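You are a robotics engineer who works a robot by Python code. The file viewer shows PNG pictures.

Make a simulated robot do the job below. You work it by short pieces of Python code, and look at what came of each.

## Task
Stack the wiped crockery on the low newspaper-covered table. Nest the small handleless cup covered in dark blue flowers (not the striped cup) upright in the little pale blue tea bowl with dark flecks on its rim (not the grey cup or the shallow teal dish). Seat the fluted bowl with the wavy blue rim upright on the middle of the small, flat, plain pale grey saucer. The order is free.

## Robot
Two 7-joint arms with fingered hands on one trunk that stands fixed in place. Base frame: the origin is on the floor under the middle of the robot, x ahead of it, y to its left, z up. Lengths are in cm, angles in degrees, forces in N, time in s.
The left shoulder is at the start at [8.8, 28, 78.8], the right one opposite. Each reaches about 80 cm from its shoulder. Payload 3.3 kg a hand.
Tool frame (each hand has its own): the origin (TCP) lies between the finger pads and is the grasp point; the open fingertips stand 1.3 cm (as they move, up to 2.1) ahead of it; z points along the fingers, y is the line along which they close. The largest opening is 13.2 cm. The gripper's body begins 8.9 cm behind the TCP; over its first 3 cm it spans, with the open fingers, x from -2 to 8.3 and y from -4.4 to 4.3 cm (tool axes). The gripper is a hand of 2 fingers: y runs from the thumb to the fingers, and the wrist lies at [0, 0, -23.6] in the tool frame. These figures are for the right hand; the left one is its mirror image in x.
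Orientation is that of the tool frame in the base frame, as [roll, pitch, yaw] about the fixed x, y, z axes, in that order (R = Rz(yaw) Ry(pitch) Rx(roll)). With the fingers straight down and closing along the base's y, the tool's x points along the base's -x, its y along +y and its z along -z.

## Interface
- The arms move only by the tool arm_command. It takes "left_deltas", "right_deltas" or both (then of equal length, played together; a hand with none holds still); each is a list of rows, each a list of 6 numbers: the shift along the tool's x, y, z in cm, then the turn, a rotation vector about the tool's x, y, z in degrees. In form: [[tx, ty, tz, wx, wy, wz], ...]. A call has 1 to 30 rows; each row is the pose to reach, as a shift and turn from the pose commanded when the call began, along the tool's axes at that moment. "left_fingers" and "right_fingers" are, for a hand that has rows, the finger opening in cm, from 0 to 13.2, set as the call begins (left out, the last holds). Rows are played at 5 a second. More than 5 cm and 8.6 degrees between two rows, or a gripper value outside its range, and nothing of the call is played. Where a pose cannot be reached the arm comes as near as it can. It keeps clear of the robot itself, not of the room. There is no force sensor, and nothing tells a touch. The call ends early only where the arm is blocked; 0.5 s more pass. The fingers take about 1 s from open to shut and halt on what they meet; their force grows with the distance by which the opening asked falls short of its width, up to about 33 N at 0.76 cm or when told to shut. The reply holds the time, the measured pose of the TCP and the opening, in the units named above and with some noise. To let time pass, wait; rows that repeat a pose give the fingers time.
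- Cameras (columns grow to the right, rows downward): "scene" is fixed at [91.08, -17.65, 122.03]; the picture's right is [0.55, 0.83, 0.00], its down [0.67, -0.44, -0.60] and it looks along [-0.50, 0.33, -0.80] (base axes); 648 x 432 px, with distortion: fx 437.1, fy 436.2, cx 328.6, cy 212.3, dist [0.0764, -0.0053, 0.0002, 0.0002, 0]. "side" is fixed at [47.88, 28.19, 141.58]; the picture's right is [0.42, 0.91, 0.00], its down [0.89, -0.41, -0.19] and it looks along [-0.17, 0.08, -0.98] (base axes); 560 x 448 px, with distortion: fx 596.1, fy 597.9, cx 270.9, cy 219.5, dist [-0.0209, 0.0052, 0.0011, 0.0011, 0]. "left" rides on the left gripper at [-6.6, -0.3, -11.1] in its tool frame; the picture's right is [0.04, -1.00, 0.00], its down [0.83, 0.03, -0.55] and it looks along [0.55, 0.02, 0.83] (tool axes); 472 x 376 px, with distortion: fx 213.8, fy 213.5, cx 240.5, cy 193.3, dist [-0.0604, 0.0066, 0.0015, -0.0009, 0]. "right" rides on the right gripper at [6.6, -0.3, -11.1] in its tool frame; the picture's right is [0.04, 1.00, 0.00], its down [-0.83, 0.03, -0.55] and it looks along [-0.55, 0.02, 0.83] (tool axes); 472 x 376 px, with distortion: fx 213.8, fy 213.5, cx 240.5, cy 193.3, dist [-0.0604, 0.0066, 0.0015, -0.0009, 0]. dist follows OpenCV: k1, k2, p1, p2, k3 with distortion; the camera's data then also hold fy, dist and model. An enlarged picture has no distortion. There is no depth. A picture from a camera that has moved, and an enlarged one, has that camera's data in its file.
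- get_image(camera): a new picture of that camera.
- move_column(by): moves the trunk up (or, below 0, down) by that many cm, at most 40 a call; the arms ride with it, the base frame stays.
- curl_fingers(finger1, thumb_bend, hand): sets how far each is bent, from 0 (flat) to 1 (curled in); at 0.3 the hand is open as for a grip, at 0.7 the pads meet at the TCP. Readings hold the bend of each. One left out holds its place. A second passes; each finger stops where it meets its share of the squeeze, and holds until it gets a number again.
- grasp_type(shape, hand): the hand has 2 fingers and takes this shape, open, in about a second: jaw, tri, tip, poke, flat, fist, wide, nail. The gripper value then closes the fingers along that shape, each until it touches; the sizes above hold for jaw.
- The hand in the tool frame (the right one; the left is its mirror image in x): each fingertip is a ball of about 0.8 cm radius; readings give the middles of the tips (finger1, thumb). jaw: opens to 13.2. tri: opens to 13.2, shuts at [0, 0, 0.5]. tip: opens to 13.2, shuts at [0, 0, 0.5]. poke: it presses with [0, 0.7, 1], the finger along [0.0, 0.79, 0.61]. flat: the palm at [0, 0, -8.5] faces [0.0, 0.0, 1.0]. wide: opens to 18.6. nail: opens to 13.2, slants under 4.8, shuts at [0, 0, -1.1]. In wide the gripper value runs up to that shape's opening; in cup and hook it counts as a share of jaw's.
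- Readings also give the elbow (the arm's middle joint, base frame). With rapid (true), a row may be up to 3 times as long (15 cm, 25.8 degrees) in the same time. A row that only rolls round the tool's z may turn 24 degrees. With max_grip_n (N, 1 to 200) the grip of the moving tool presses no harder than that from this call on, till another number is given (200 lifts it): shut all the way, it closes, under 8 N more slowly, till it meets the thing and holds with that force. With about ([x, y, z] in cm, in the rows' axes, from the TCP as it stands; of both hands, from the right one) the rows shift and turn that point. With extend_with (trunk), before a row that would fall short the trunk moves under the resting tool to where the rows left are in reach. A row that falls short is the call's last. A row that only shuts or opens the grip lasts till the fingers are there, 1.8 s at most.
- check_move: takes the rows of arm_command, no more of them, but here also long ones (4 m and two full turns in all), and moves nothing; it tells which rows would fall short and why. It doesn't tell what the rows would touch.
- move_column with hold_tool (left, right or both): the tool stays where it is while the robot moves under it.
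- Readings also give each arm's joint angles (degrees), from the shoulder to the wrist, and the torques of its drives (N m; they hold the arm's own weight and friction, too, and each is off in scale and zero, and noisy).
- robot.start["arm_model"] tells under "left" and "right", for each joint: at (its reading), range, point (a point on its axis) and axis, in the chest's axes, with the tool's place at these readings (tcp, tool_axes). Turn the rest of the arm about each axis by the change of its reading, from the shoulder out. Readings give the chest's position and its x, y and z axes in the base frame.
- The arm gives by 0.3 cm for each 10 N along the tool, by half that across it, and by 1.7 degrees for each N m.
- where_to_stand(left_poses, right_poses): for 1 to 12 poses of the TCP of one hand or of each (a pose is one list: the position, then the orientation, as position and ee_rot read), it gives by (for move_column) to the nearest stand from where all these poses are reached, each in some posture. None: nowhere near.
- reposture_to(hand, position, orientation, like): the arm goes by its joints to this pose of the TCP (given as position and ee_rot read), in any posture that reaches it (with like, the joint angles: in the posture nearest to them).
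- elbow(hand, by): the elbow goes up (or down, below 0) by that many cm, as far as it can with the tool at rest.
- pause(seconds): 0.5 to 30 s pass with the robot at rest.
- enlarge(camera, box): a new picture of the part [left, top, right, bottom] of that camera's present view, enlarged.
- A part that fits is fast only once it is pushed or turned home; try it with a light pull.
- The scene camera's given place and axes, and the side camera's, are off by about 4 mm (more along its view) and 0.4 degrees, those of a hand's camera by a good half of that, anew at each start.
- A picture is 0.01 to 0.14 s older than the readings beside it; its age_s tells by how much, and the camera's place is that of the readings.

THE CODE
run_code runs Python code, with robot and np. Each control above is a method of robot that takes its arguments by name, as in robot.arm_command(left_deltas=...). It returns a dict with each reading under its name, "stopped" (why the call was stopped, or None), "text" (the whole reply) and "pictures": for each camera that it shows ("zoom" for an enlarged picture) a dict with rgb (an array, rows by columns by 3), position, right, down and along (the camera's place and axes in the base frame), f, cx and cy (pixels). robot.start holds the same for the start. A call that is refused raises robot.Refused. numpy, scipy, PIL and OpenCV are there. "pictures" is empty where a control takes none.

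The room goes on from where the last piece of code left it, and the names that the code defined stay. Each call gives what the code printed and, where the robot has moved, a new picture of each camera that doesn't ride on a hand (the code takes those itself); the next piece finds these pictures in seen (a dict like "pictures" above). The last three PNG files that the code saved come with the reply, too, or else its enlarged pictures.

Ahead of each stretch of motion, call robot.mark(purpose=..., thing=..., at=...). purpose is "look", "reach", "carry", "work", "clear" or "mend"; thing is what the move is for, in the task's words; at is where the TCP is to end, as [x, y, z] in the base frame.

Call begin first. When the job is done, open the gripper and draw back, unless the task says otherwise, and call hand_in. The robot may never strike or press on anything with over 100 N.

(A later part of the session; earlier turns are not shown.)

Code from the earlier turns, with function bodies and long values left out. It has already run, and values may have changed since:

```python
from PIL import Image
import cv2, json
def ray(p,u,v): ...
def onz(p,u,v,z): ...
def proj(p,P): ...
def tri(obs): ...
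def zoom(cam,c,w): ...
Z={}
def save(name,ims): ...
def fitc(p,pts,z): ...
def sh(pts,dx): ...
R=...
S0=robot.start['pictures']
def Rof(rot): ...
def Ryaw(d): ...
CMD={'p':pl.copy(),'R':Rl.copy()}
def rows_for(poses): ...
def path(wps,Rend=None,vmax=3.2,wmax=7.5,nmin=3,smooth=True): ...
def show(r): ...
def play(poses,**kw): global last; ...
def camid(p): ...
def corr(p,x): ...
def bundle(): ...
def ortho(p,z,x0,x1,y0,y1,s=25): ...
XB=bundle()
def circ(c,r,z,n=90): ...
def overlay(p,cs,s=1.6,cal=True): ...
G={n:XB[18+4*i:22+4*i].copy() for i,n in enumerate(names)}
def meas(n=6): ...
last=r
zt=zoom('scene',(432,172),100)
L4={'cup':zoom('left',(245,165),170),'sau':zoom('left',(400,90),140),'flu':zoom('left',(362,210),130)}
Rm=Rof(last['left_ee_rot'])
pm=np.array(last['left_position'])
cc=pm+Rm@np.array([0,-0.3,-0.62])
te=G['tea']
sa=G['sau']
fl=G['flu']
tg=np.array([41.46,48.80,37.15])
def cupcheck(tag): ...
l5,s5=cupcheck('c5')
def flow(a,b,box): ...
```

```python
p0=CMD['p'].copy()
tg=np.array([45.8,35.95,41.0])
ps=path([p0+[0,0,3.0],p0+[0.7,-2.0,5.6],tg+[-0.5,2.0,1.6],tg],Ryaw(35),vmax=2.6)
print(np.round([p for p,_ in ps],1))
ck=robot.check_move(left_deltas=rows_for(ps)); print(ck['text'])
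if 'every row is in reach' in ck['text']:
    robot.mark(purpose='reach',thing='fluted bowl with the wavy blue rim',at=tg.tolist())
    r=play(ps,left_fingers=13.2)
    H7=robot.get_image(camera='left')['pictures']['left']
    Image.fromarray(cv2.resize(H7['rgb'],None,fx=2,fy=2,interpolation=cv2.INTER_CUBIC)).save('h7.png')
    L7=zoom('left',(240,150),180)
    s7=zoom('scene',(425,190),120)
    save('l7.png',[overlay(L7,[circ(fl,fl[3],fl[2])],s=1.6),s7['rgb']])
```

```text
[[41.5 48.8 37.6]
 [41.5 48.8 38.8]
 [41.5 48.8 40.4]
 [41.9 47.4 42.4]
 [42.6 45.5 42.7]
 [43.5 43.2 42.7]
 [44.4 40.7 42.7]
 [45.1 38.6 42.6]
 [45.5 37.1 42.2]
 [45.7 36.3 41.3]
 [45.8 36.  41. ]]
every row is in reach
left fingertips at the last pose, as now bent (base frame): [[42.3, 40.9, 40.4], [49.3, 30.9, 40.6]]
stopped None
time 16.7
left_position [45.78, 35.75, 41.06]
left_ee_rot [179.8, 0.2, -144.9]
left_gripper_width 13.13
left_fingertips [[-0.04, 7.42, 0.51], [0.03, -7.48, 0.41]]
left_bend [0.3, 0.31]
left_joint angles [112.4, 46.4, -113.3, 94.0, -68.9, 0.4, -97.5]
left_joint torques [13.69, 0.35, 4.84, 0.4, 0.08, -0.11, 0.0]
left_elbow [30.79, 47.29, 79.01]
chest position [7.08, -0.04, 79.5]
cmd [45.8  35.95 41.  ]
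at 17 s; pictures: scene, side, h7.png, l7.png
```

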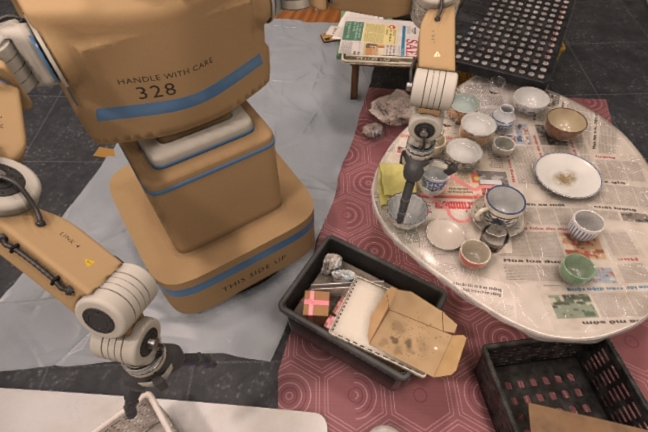

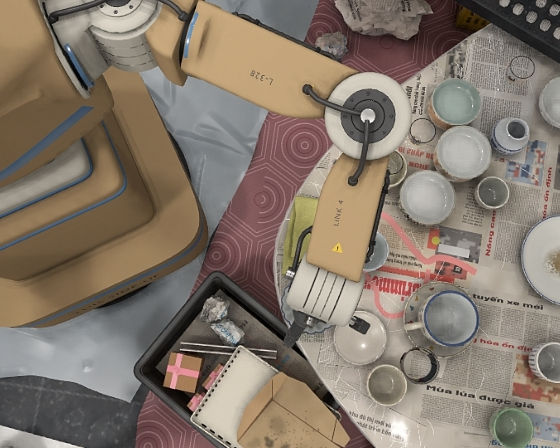

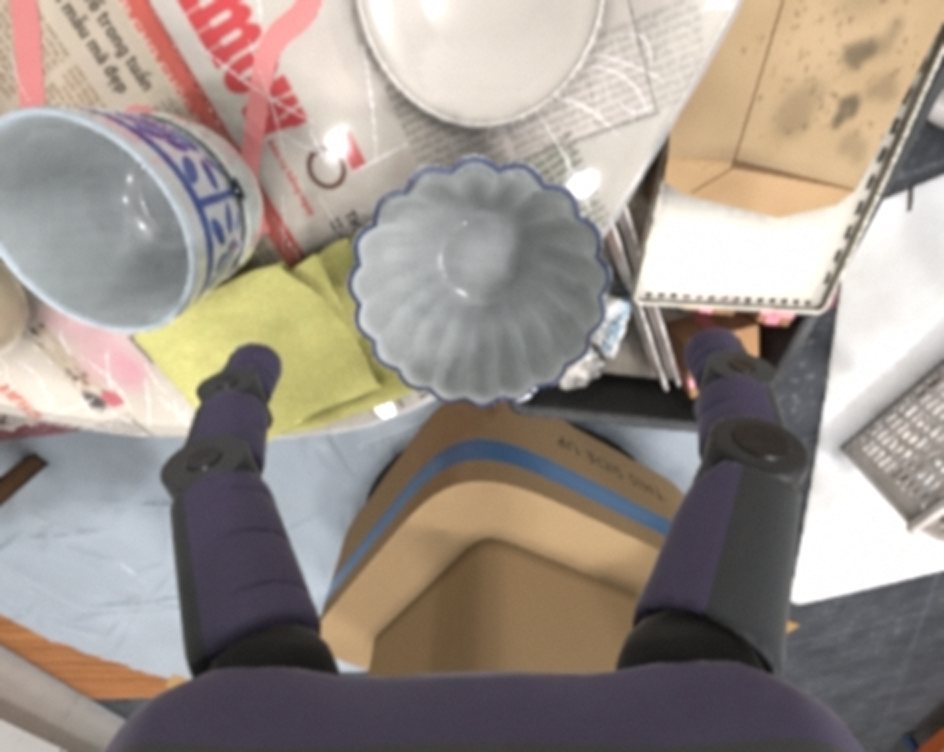

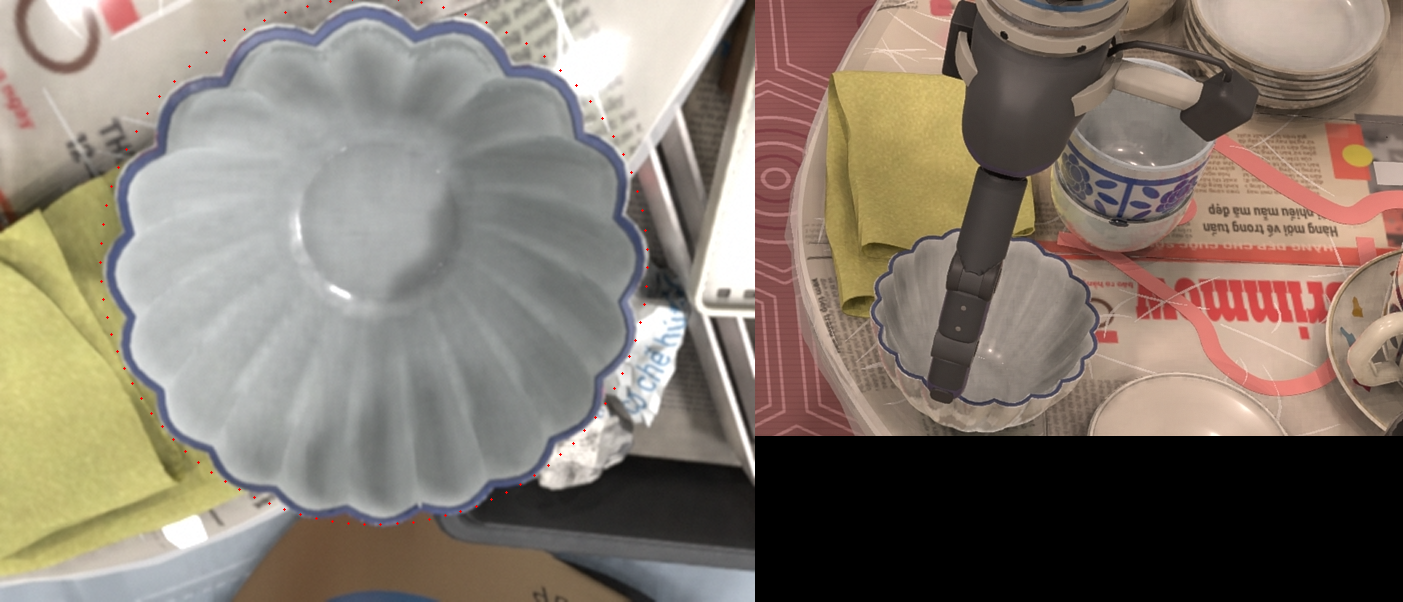

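```python
def flufit(p,z,c0):
    im=p['rgb'].astype(int)
    m=(im[...,2]-im[...,0]>20)&(im[...,2]-im[...,1]>14)&(im[...,0]<140)
    vv,uu=np.nonzero(m); q=corr(p,XB)
    P=np.array([onz(q,u,v,z) for u,v in zip(uu,vv)])
    k=np.abs(np.hypot(P[:,0]-c0[0],P[:,1]-c0[1])-5.05)<.45
    return fitc(q,list(zip(uu[k],vv[k])),z)
np.set_printoptions(suppress=True)
for z in (35.9,36.2,36.5): print(z,flufit(L7,z,fl),flufit(Z['flu'][1],z,fl),flufit(Z['flu'][0],z,fl))
c=flufit(L7,36.2,fl)
tg=np.array([c[0],c[1],35.3]); tg[:2]=0.6*tg[:2]+0.4*fl[:2]
bias=np.array([0,-0.12,0.03])
robot.mark(purpose='reach',thing='fluted bowl with the wavy blue rim',at=np.round(tg,2).tolist())
r=play(path([tg-bias],vmax=1.8))
H8=robot.get_image(camera='left')['pictures']['left']
Image.fromarray(cv2.resize(H8['rgb'],None,fx=2,fy=2,interpolation=cv2.INTER_CUBIC)).save('h8.png')
L8=zoom('left',(240,185),230)
for z in (35.9,36.2,36.5):
    c=flufit(L8,z,fl); print(z,c,Rof(last['left_ee_rot']).T@(np.r_[c[:2],z]-last['left_position']))
```

```text
35.9 [45.67 35.74  5.11  0.11] [45.81 35.84  5.07  0.1 ] [45.66 36.06  5.03  0.09]
36.2 [45.77 35.81  5.02  0.11] [45.82 35.82  5.05  0.1 ] [45.81 35.87  5.02  0.09]
36.5 [45.87 35.87  4.93  0.1 ] [45.82 35.79  5.04  0.1 ] [45.97 35.68  5.    0.09]
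stopped None
time 18.2
left_position [45.7, 35.94, 35.24]
left_ee_rot [-179.9, 0.0, -144.8]
left_gripper_width 13.13
left_fingertips [[-0.04, 7.42, 0.51], [0.03, -7.48, 0.41]]
left_bend [0.3, 0.31]
left_joint angles [104.0, 43.8, -114.8, 87.0, -61.3, -2.5, -101.5]
left_joint torques [13.32, 0.21, 4.28, 0.15, 0.09, 0.03, -0.08]
left_elbow [31.47, 46.35, 75.31]
chest position [7.08, -0.04, 79.5]
cmd [45.78 35.95 35.27]
35.9 [45.77 35.88  5.13  0.12] [-0.0226142  -0.09053074 -0.659843  ]
36.2 [45.88 35.94  5.03  0.17] [-0.14708608 -0.10543317 -0.95981745]
36.5 [45.91 35.94  5.01  0.2 ] [-0.17160043 -0.12324972 -1.25978681]
at 18 s; pictures: scene, side, h8.png
```

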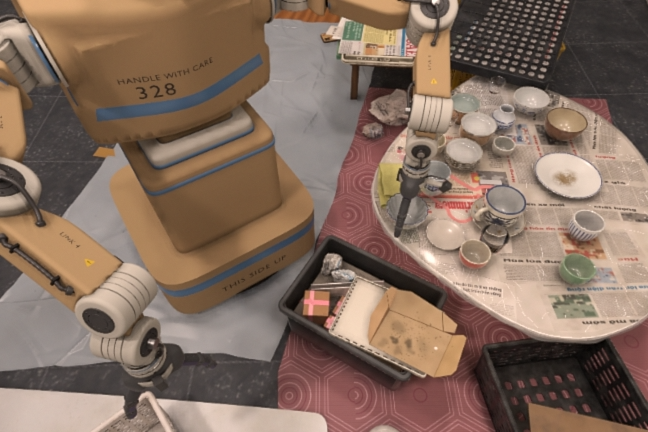

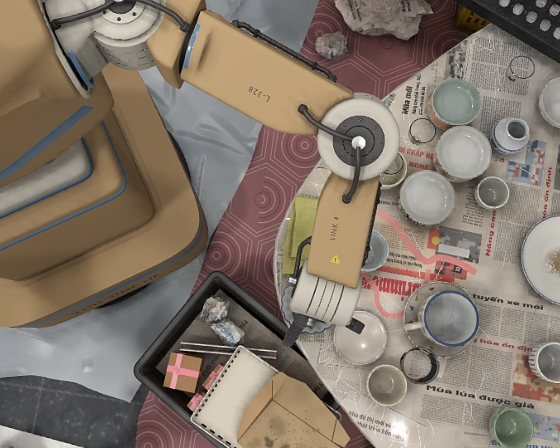

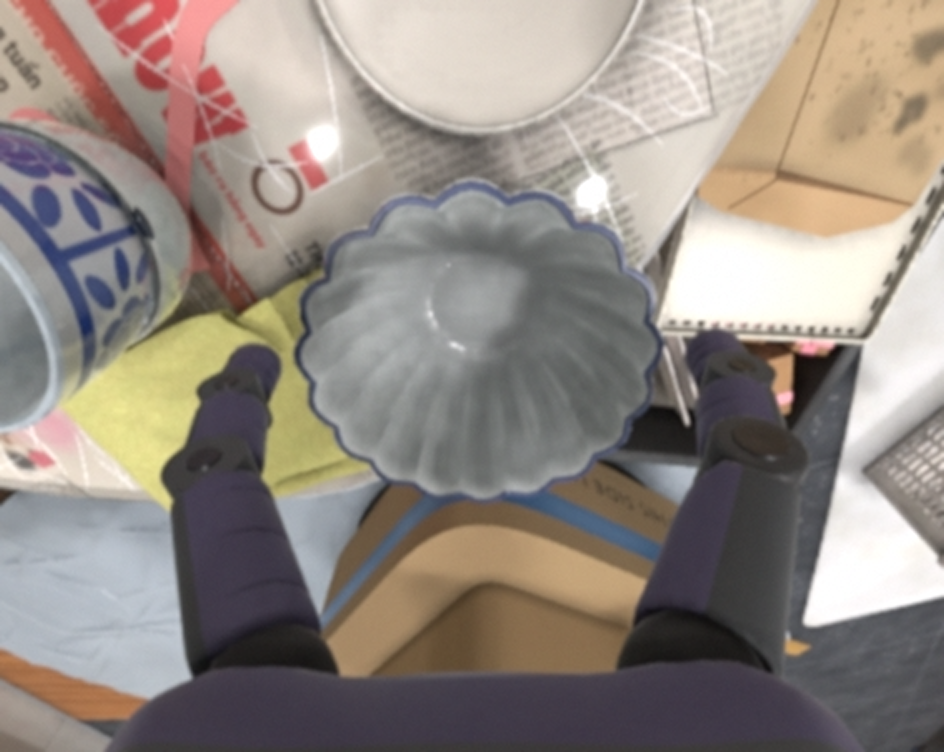

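```python
r=play([(CMD['p'].copy(),CMD['R'])],left_fingers=0,max_grip_n=7.5)
H9=robot.get_image(camera='left')['pictures']['left']
Image.fromarray(cv2.resize(H9['rgb'],None,fx=2,fy=2,interpolation=cv2.INTER_CUBIC)).save('h9.png')
s9=zoom('scene',(415,208),100); save('s9.png',[s9['rgb']])
```

```text
stopped None
time 20.7
left_position [45.73, 35.92, 35.22]
left_ee_rot [-179.8, 0.0, -144.8]
left_gripper_width 9.15
left_fingertips [[0.03, 5.15, 0.6], [-0.03, -5.5, 0.5]]
left_bend [0.43, 0.42]
left_joint angles [104.0, 43.8, -114.8, 86.9, -61.2, -2.5, -101.5]
left_joint torques [13.96, 0.31, 4.25, 0.14, -0.01, -0.08, 0.0]
left_elbow [31.47, 46.35, 75.31]
chest position [7.09, -0.04, 79.49]
cmd [45.78 35.95 35.27]
at 21 s; pictures: scene, side, h9.png, s9.png
```

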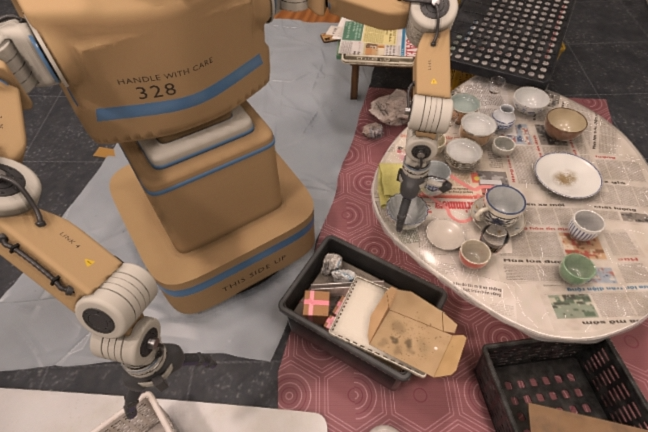

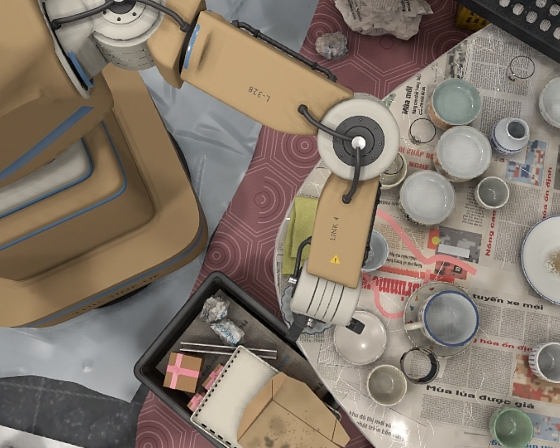

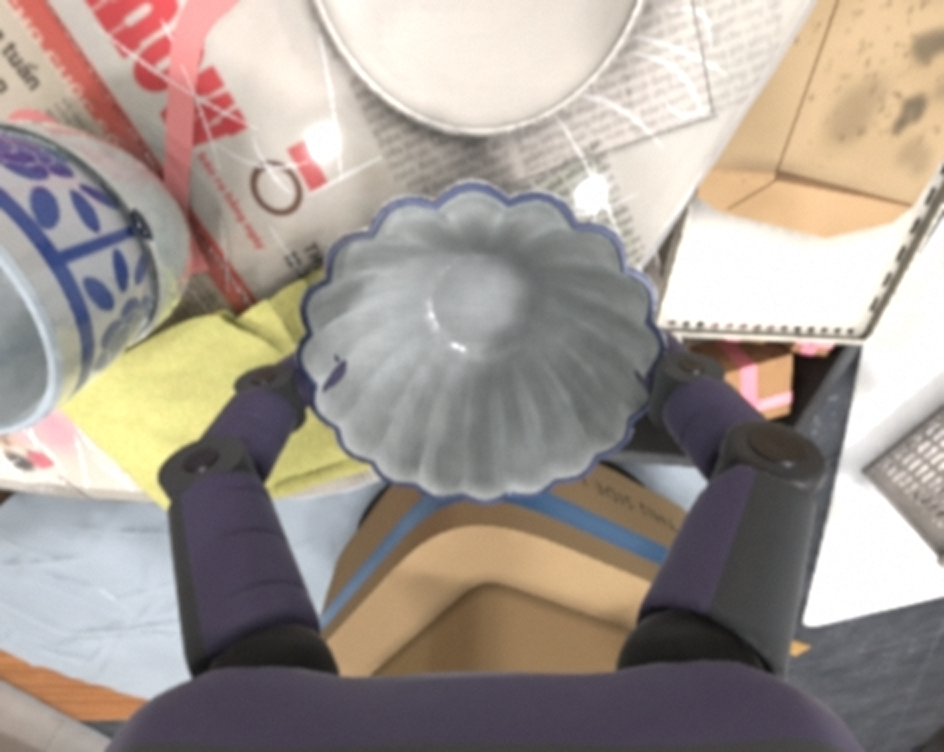

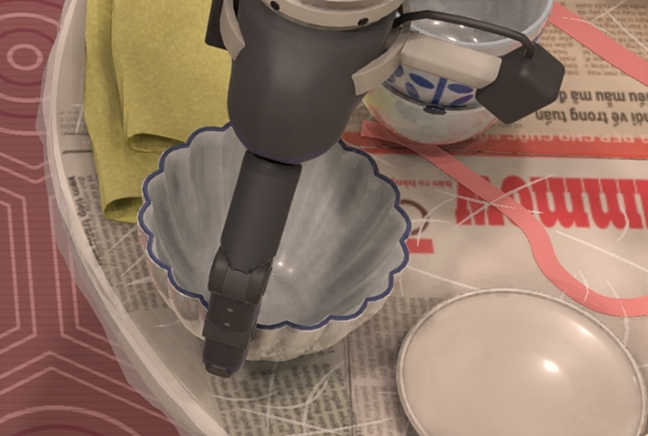

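```python
L9=zoom('left',(240,185),230)
zsau=31.15
def half(pts): return [(u/2-.25,v/2-.25) for u,v in pts]
pts4=[(u/1.4,v/1.4) for u,v in [(74,370),(110,228),(230,98),(405,26),(520,58),(558,160),(520,305),(400,445),(220,517),(115,480)]]
for z in (30.9,31.15,31.4):
    print(z,fitc(corr(L4['sau'],XB),pts4,z),fitc(corr(H9,XB),half([(315,5),(355,78),(420,123),(480,134),(545,120),(610,65),(642,5)]),z),
      fitc(corr(H7,XB),half([(357,5),(375,62),(420,110),(478,127),(535,112),(585,65),(605,5)]),z),[fitc(corr(p,XB),pts,z).tolist() for p,pts in R['sau']])
c0=lambda n:corr(S0[n],XB)
for n,a,b in [('red',(475,250.5),(386.5,385)),('mug',(506,200),(451,318)),('ring',(495,233),(419,366))]:
    print(n,tri([(c0('scene'),*a),(c0('side'),*b)]))
for z in (34,34.5,35): print('red rim',z,fitc(corr(Z['sau'][0],XB),[(424,315),(510,247),(619,340),(540,411),(450,266),(590,277),(596,390),(452,377)],z))
print('handle tip',[np.round(onz(corr(Z['sau'][1],XB),1183-648,167,z),1) for z in (33,35,37)],[np.round(onz(corr(Z['sau'][0],XB),520,100,z),1) for z in (33,35,37)])
print('ring edge',[np.round(onz(corr(Z['sau'][1],XB),1160-648,360,z),1) for z in (33,36)])
for z in (35.9,36.1):
    c=flufit(L9,z,fl); print(z,c,Rof(last['left_ee_rot']).T@(np.r_[c[:2],z]-last['left_position']))
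```

```text
30.9 [55.   41.69  4.86  0.04] [54.98 41.83  4.89  0.04] [54.88 41.66  4.91  0.05] [[54.81, 41.91, 4.84, 0.02], [54.95, 41.78, 4.84, 0.04]]
31.15 [54.89 41.84  4.8   0.04] [54.92 41.79  4.81  0.04] [54.84 41.63  4.85  0.05] [[54.91, 41.75, 4.83, 0.02], [54.94, 41.75, 4.83, 0.04]]
31.4 [54.79 41.98  4.74  0.04] [54.87 41.75  4.73  0.04] [54.8  41.6   4.79  0.05] [[55.01, 41.59, 4.82, 0.02], [54.92, 41.72, 4.82, 0.04]]
red (array([63.7620379 , 41.7230444 , 34.87038532]), [0.06, 0.06])
mug (array([58.18457278, 56.3962481 , 37.97301576]), [0.02, 0.02])
ring (array([63.17793093, 48.06400484, 36.36615268]), [0.04, 0.04])
red rim 34 [63.73 42.21  3.54  0.09]
red rim 34.5 [63.88 41.87  3.52  0.09]
red rim 35 [64.04 41.53  3.5   0.09]
handle tip [array([56.5, 49.4, 33. ]), array([56.3, 49. , 35. ]), array([56.2, 48.6, 37. ])] [array([55.8, 50.4, 33. ]), array([56.6, 48.9, 35. ]), array([57.4, 47.4, 37. ])]
ring edge [array([61.4, 46.1, 33. ]), array([61. , 45.6, 36. ])]
35.9 [45.8  35.8   5.14  0.12] [ 0.01197174 -0.14078045 -0.67951272]
36.1 [45.88 35.85  5.07  0.14] [-0.08222147 -0.14673589 -0.87949315]
at 21 s; pictures: 080_zoom.png
```

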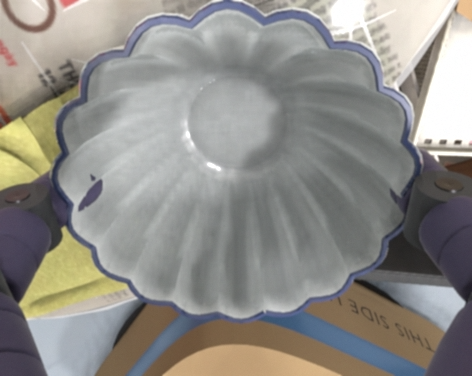

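```python
p0=CMD['p'].copy()
tg=np.array([54.77,41.84,37.3])
ps=path([p0+[0.1,0.05,2.0],p0+[2.6,1.6,4.0],tg+[-1.5,-1.0,1.5],tg],vmax=1.9)
ck=robot.check_move(left_deltas=rows_for(ps+[(tg-[0,0,1.8],CMD['R'])])); print(ck['text'])
if 'every row is in reach' in ck['text']:
    robot.mark(purpose='carry',thing='fluted bowl onto the pale grey saucer',at=tg.tolist())
    r=play(ps)
    H10=robot.get_image(camera='left')['pictures']['left']
    Image.fromarray(cv2.resize(H10['rgb'],None,fx=2,fy=2,interpolation=cv2.INTER_CUBIC)).save('h10.png')
    L10=zoom('left',(240,185),230)
    pm=np.array(last['left_position'])
    for z in (pm[2]+.7,pm[2]+.9):
        c=flufit(L10,z,pm); print(z,c,Rof(last['left_ee_rot']).T@(np.r_[c[:2],z]-pm))
    sa=np.array([54.9,41.75,31.15,4.83])
    s10=zoom('scene',(445,225),100)
    save('s10.png',[overlay(L10,[circ(sa,sa[3],sa[2])],s=1.4),overlay(s10,[circ(sa,sa[3],sa[2]),circ(sa,5.29,pm[2]+.9)],s=1.4)[:,150:800]])
```

```text
every row is in reach
left fingertips at the last pose, as now bent (base frame): [[51.8, 46.0, 34.9], [57.9, 37.3, 35.0]]
stopped None
time 24.0
left_position [54.9, 41.85, 37.3]
left_ee_rot [-179.8, 0.0, -144.8]
left_gripper_width 9.06
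left_fingertips [[0.03, 5.15, 0.6], [-0.03, -5.5, 0.5]]
left_bend [0.43, 0.42]
left_joint angles [104.7, 29.4, -121.4, 44.1, -62.1, 20.4, -124.0]
left_joint torques [17.15, 0.92, 3.1, -1.66, 0.18, -0.08, 0.02]
left_elbow [35.13, 40.3, 75.43]
chest position [7.1, -0.04, 79.49]
cmd [54.77 41.84 37.3 ]
38.0 [54.83 41.83  5.12  0.11] [ 0.06872879  0.02156376 -0.70007954]
38.199999999999996 [54.94 41.9   5.03  0.11] [-0.06150741  0.01465826 -0.90005665]
at 24 s; pictures: scene, side, h10.png, s10.png
```

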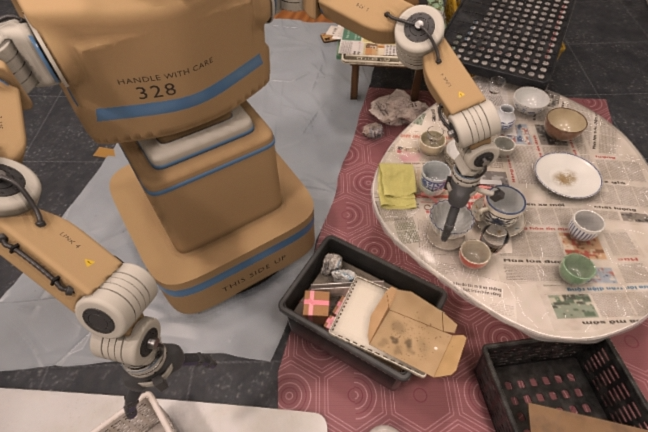

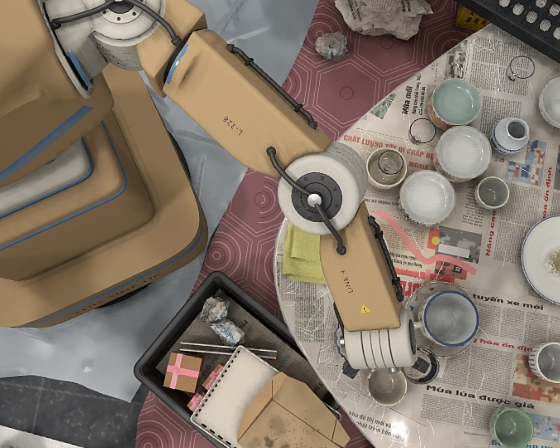

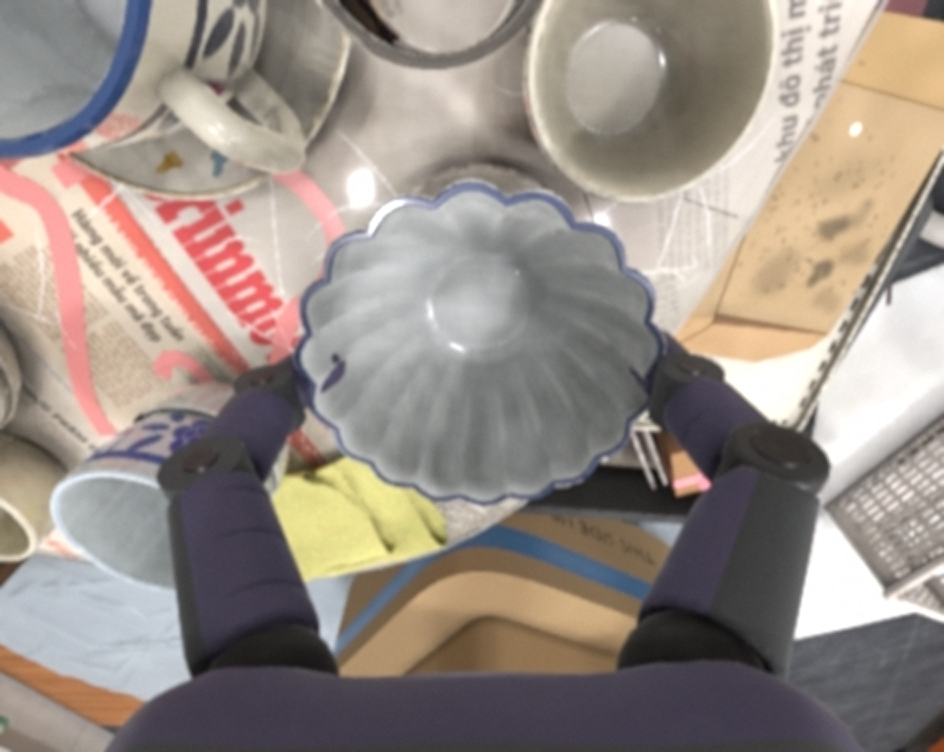

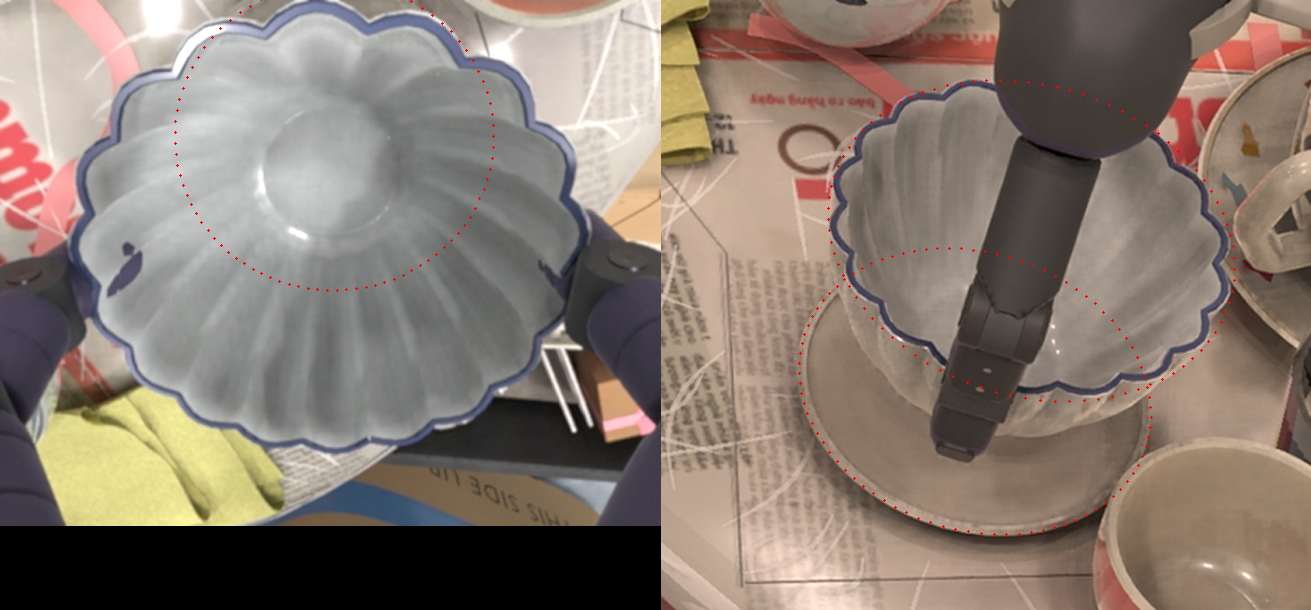

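```python
tg=np.array([54.79,41.74,35.65])
robot.mark(purpose='carry',thing='fluted bowl onto the pale grey saucer',at=[54.9,41.75,35.75])
r=play(path([tg],vmax=0.55))
def flucheck(tag):
    L=zoom('left',(240,175),230); pm=np.array(last['left_position'])
    for z in (pm[2]+.7,pm[2]+.9,pm[2]+1.1):
        c=flufit(L,z,pm); print(z,c,Rof(last['left_ee_rot']).T@(np.r_[c[:2],z]-pm))
    s=zoom('scene',(445,225),100)
    save(tag+'.png',[overlay(L,[circ(sa,sa[3],sa[2])],s=1.4),overlay(s,[circ(sa,sa[3],sa[2]),circ(sa,5.29,pm[2]+.9)],s=1.4)[:,150:800]])
flucheck('s11')
```

```text
stopped None
time 25.2
left_position [54.72, 41.72, 35.62]
left_ee_rot [-179.9, 0.0, -144.8]
left_gripper_width 9.06
left_fingertips [[0.03, 5.15, 0.6], [0.01, -5.58, 0.4]]
left_bend [0.43, 0.42]
left_joint angles [102.2, 27.8, -122.2, 40.8, -60.1, 21.5, -124.3]
left_joint torques [17.88, 0.81, 2.6, -1.53, 0.07, -0.11, 0.04]
left_elbow [35.39, 39.42, 73.84]
chest position [7.1, -0.05, 79.5]
cmd [54.79 41.74 35.65]
36.32 [54.7  41.61  5.22  0.11] [ 0.07975045 -0.0795789  -0.69986217]
36.519999999999996 [54.81 41.67  5.12  0.11] [-0.04472143 -0.09430681 -0.89983677]
36.72 [54.92 41.74  5.02  0.11] [-0.17495763 -0.10086328 -1.09982564]
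at 25 s; pictures: scene, side, s11.png
```

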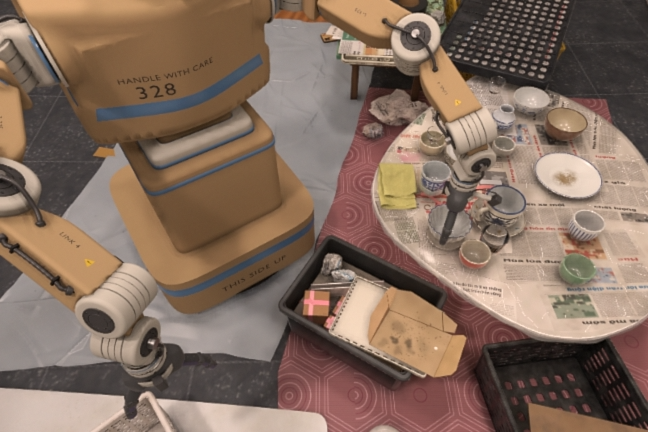

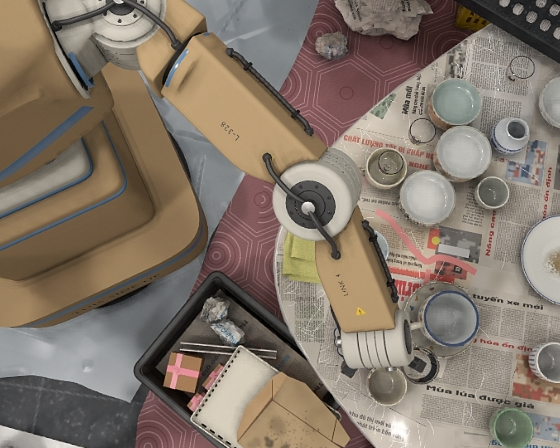

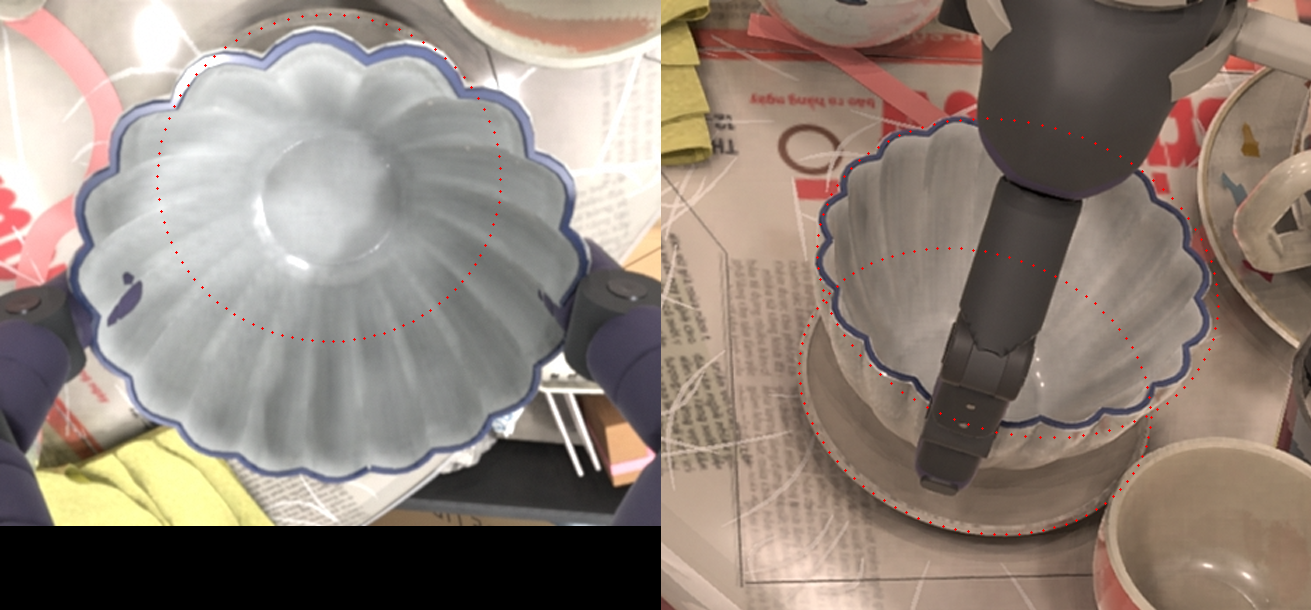

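```python
robot.mark(purpose='clear',thing='fluted bowl on the saucer',at=[54.75,41.75,35.65])
r=play([(CMD['p'].copy(),CMD['R'])],left_fingers=13.0)
flucheck('s12')
```

```text
stopped None
time 26.6
left_position [54.89, 41.74, 35.59]
left_ee_rot [-179.8, 0.0, -144.8]
left_gripper_width 13.06
left_fingertips [[-0.01, 7.44, 0.62], [0.07, -7.37, 0.43]]
left_bend [0.3, 0.31]
left_joint angles [102.1, 28.0, -122.1, 41.0, -60.0, 21.3, -124.2]
left_joint torques [16.94, 0.85, 2.48, -1.76, 0.03, -0.04, 0.0]
left_elbow [35.2, 39.52, 73.92]
chest position [7.1, -0.05, 79.49]
cmd [54.79 41.74 35.65]
36.290000000000006 [54.69 41.62  5.18  0.11] [ 0.23260086  0.01478551 -0.70005588]
36.49 [54.78 41.67  5.09  0.11] [ 0.1302362   0.00306579 -0.90001618]
36.690000000000005 [54.89 41.74  5.    0.1 ] [ 0.         -0.00383972 -1.0999933 ]
at 27 s; pictures: scene, side, s12.png
```

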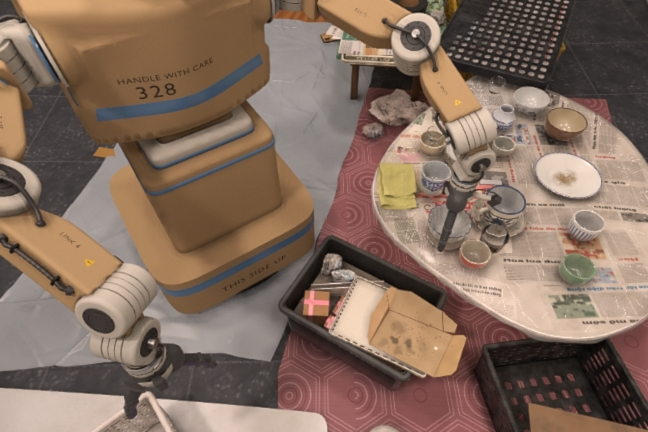

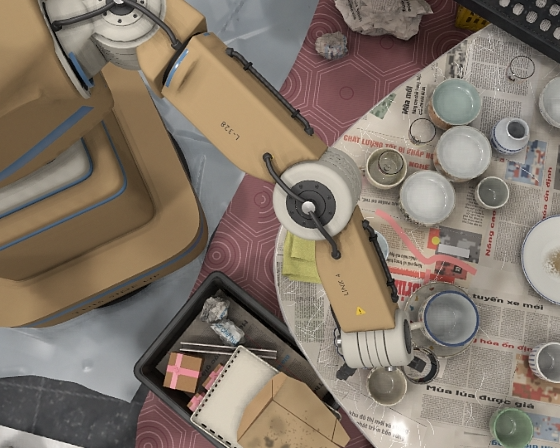

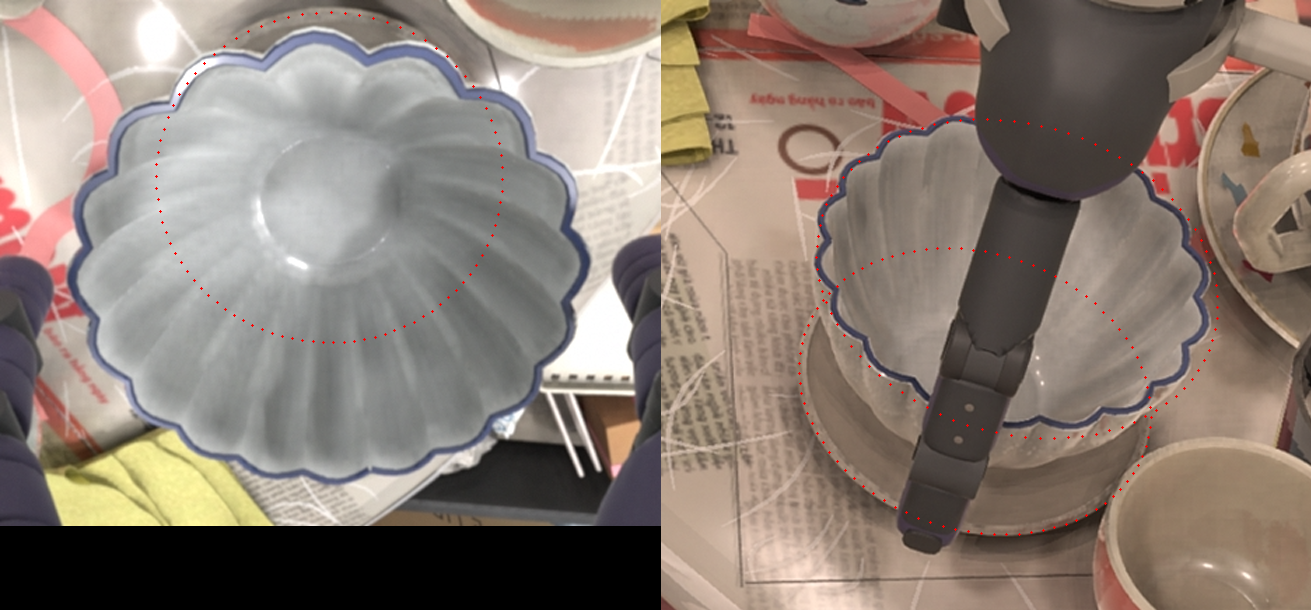

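```python
p0=CMD['p'].copy()
tg=np.array([33,37,56.])
ps=path([p0+[0,0,3.5],p0+[-1.0,-0.2,8.5],[44,39.3,52.5],tg],vmax=3.6)
ck=robot.check_move(left_deltas=rows_for(ps)); print(ck['text']); print(np.round([p for p,_ in ps],1))
if 'every row is in reach' in ck['text']:
    robot.mark(purpose='clear',thing='stacked crockery',at=tg.tolist())
    r=play(ps)
    F={'s':zoom('scene',(445,200),140),'d':zoom('side',(370,300),190)}
    F2={'cs':zoom('scene',(433,178),90),'cd':zoom('side',(366,253),90),'fs':zoom('scene',(449,225),90),'fd':zoom('side',(364,339),96)}
    save('f1.png',[F['s']['rgb'],F['d']['rgb']])
    save('f2.png',[overlay(F2['cs'],[circ(te,3.72,38.05),circ(te,te[3],te[2])],s=1),overlay(F2['cd'],[circ(te,3.72,38.05)],s=1)])
    save('f3.png',[overlay(F2['fs'],[circ(sa,5.29,36.7),circ(sa,sa[3],sa[2])],s=1),overlay(F2['fd'],[circ(sa,5.29,36.7),circ(sa,1.98,31.1),circ(sa,sa[3],sa[2])],s=1)])
    print(flufit(F2['fs'],36.7,sa),flufit(F2['fd'],36.7,sa))
```

```text
every row is in reach
left fingertips at the last pose, as now bent (base frame): [[28.7, 43.0, 55.3], [37.2, 30.9, 55.4]]
[[54.8 41.7 36.1]
 [54.8 41.7 37.3]
 [54.8 41.7 39.1]
 [54.5 41.7 41.6]
 [53.8 41.5 44.2]
 [52.3 41.2 46.6]
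 [49.9 40.6 48.9]
 [46.9 40.  50.9]
 [44.  39.3 52.5]
 [41.3 38.7 53.7]
 [38.8 38.2 54.7]
 [36.5 37.7 55.3]
 [34.6 37.3 55.7]
 [33.4 37.1 55.9]
 [33.  37.  56. ]]
stopped None
time 29.9
left_position [32.96, 36.87, 56.11]
left_ee_rot [-179.8, 0.3, -144.9]
left_gripper_width 13.07
left_fingertips [[0.05, 7.3, 0.61], [0.07, -7.37, 0.43]]
left_bend [0.3, 0.31]
left_joint angles [152.9, 64.6, -122.0, 138.0, -82.5, 17.5, -75.4]
left_joint torques [7.92, -4.75, 4.11, -1.26, 0.09, 0.04, -0.06]
left_elbow [20.37, 53.45, 87.74]
chest position [7.17, 0.11, 79.62]
cmd [33. 37. 56.]
[54.76 41.63  5.02  0.09] [54.79 41.61  5.05  0.11]
at 30 s; pictures: scene, side, f1.png, f2.png, f3.png
```

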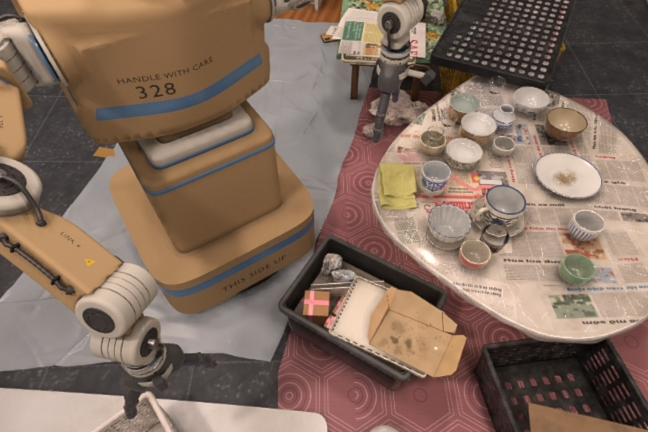

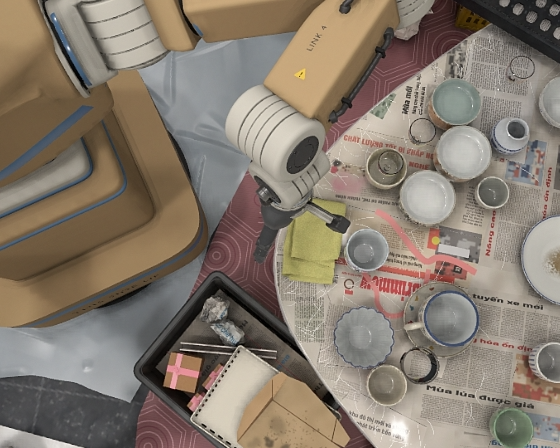

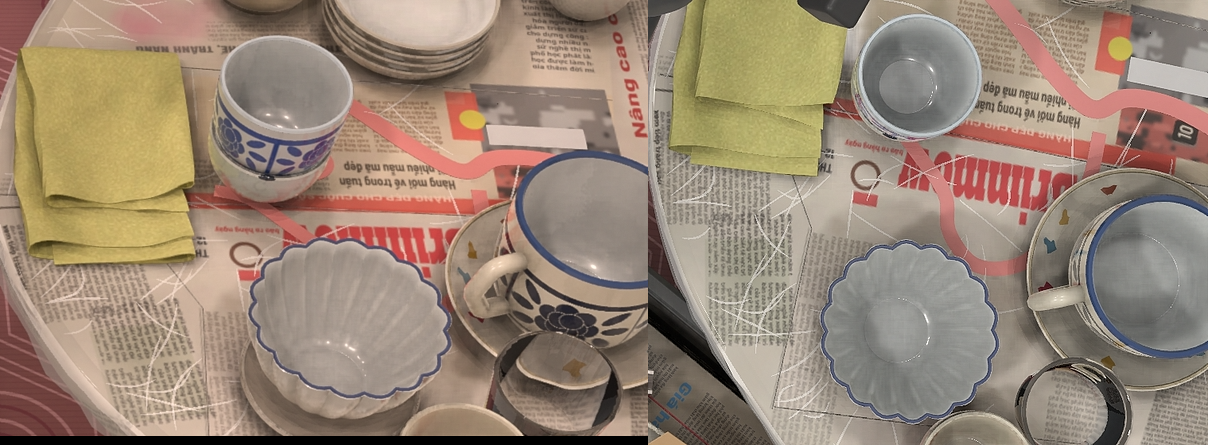

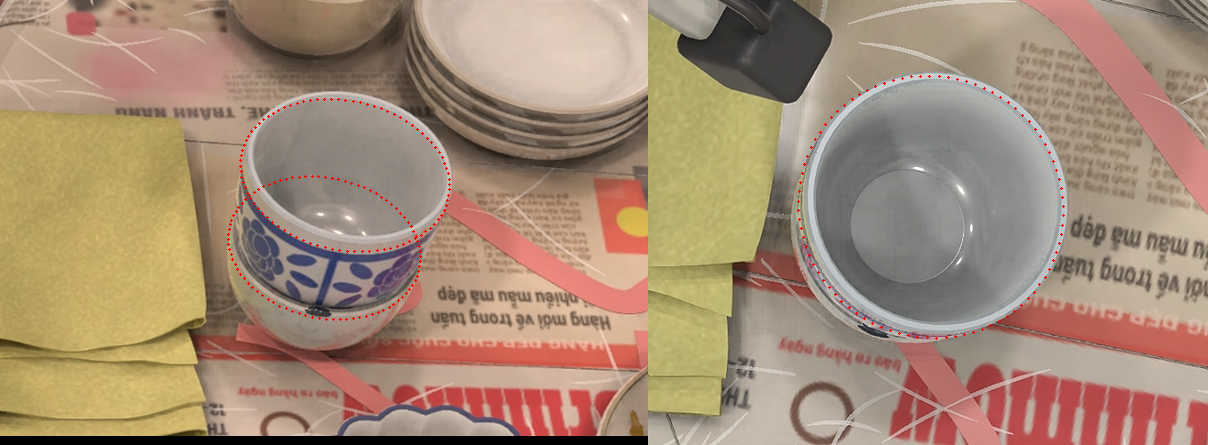

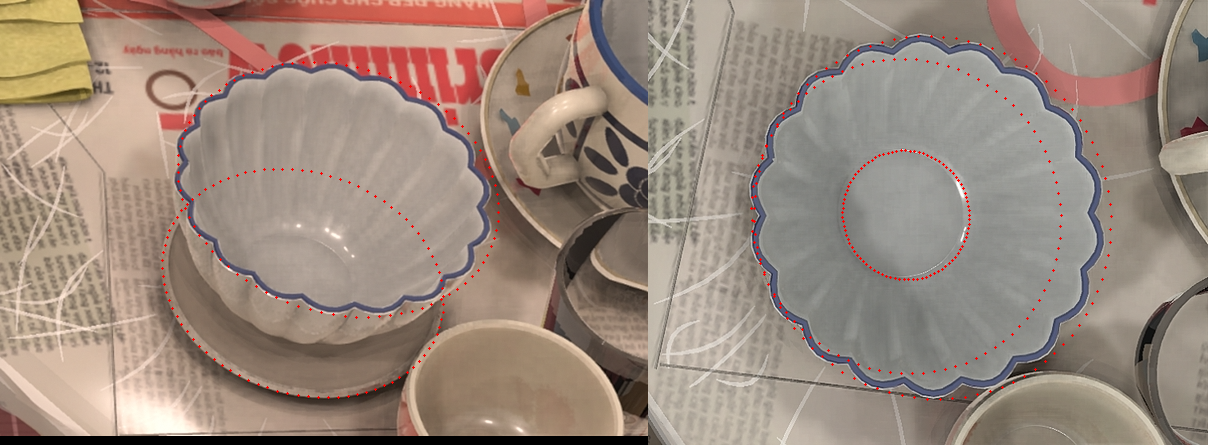

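Request:
hand_in()

```text
Handed in.
```

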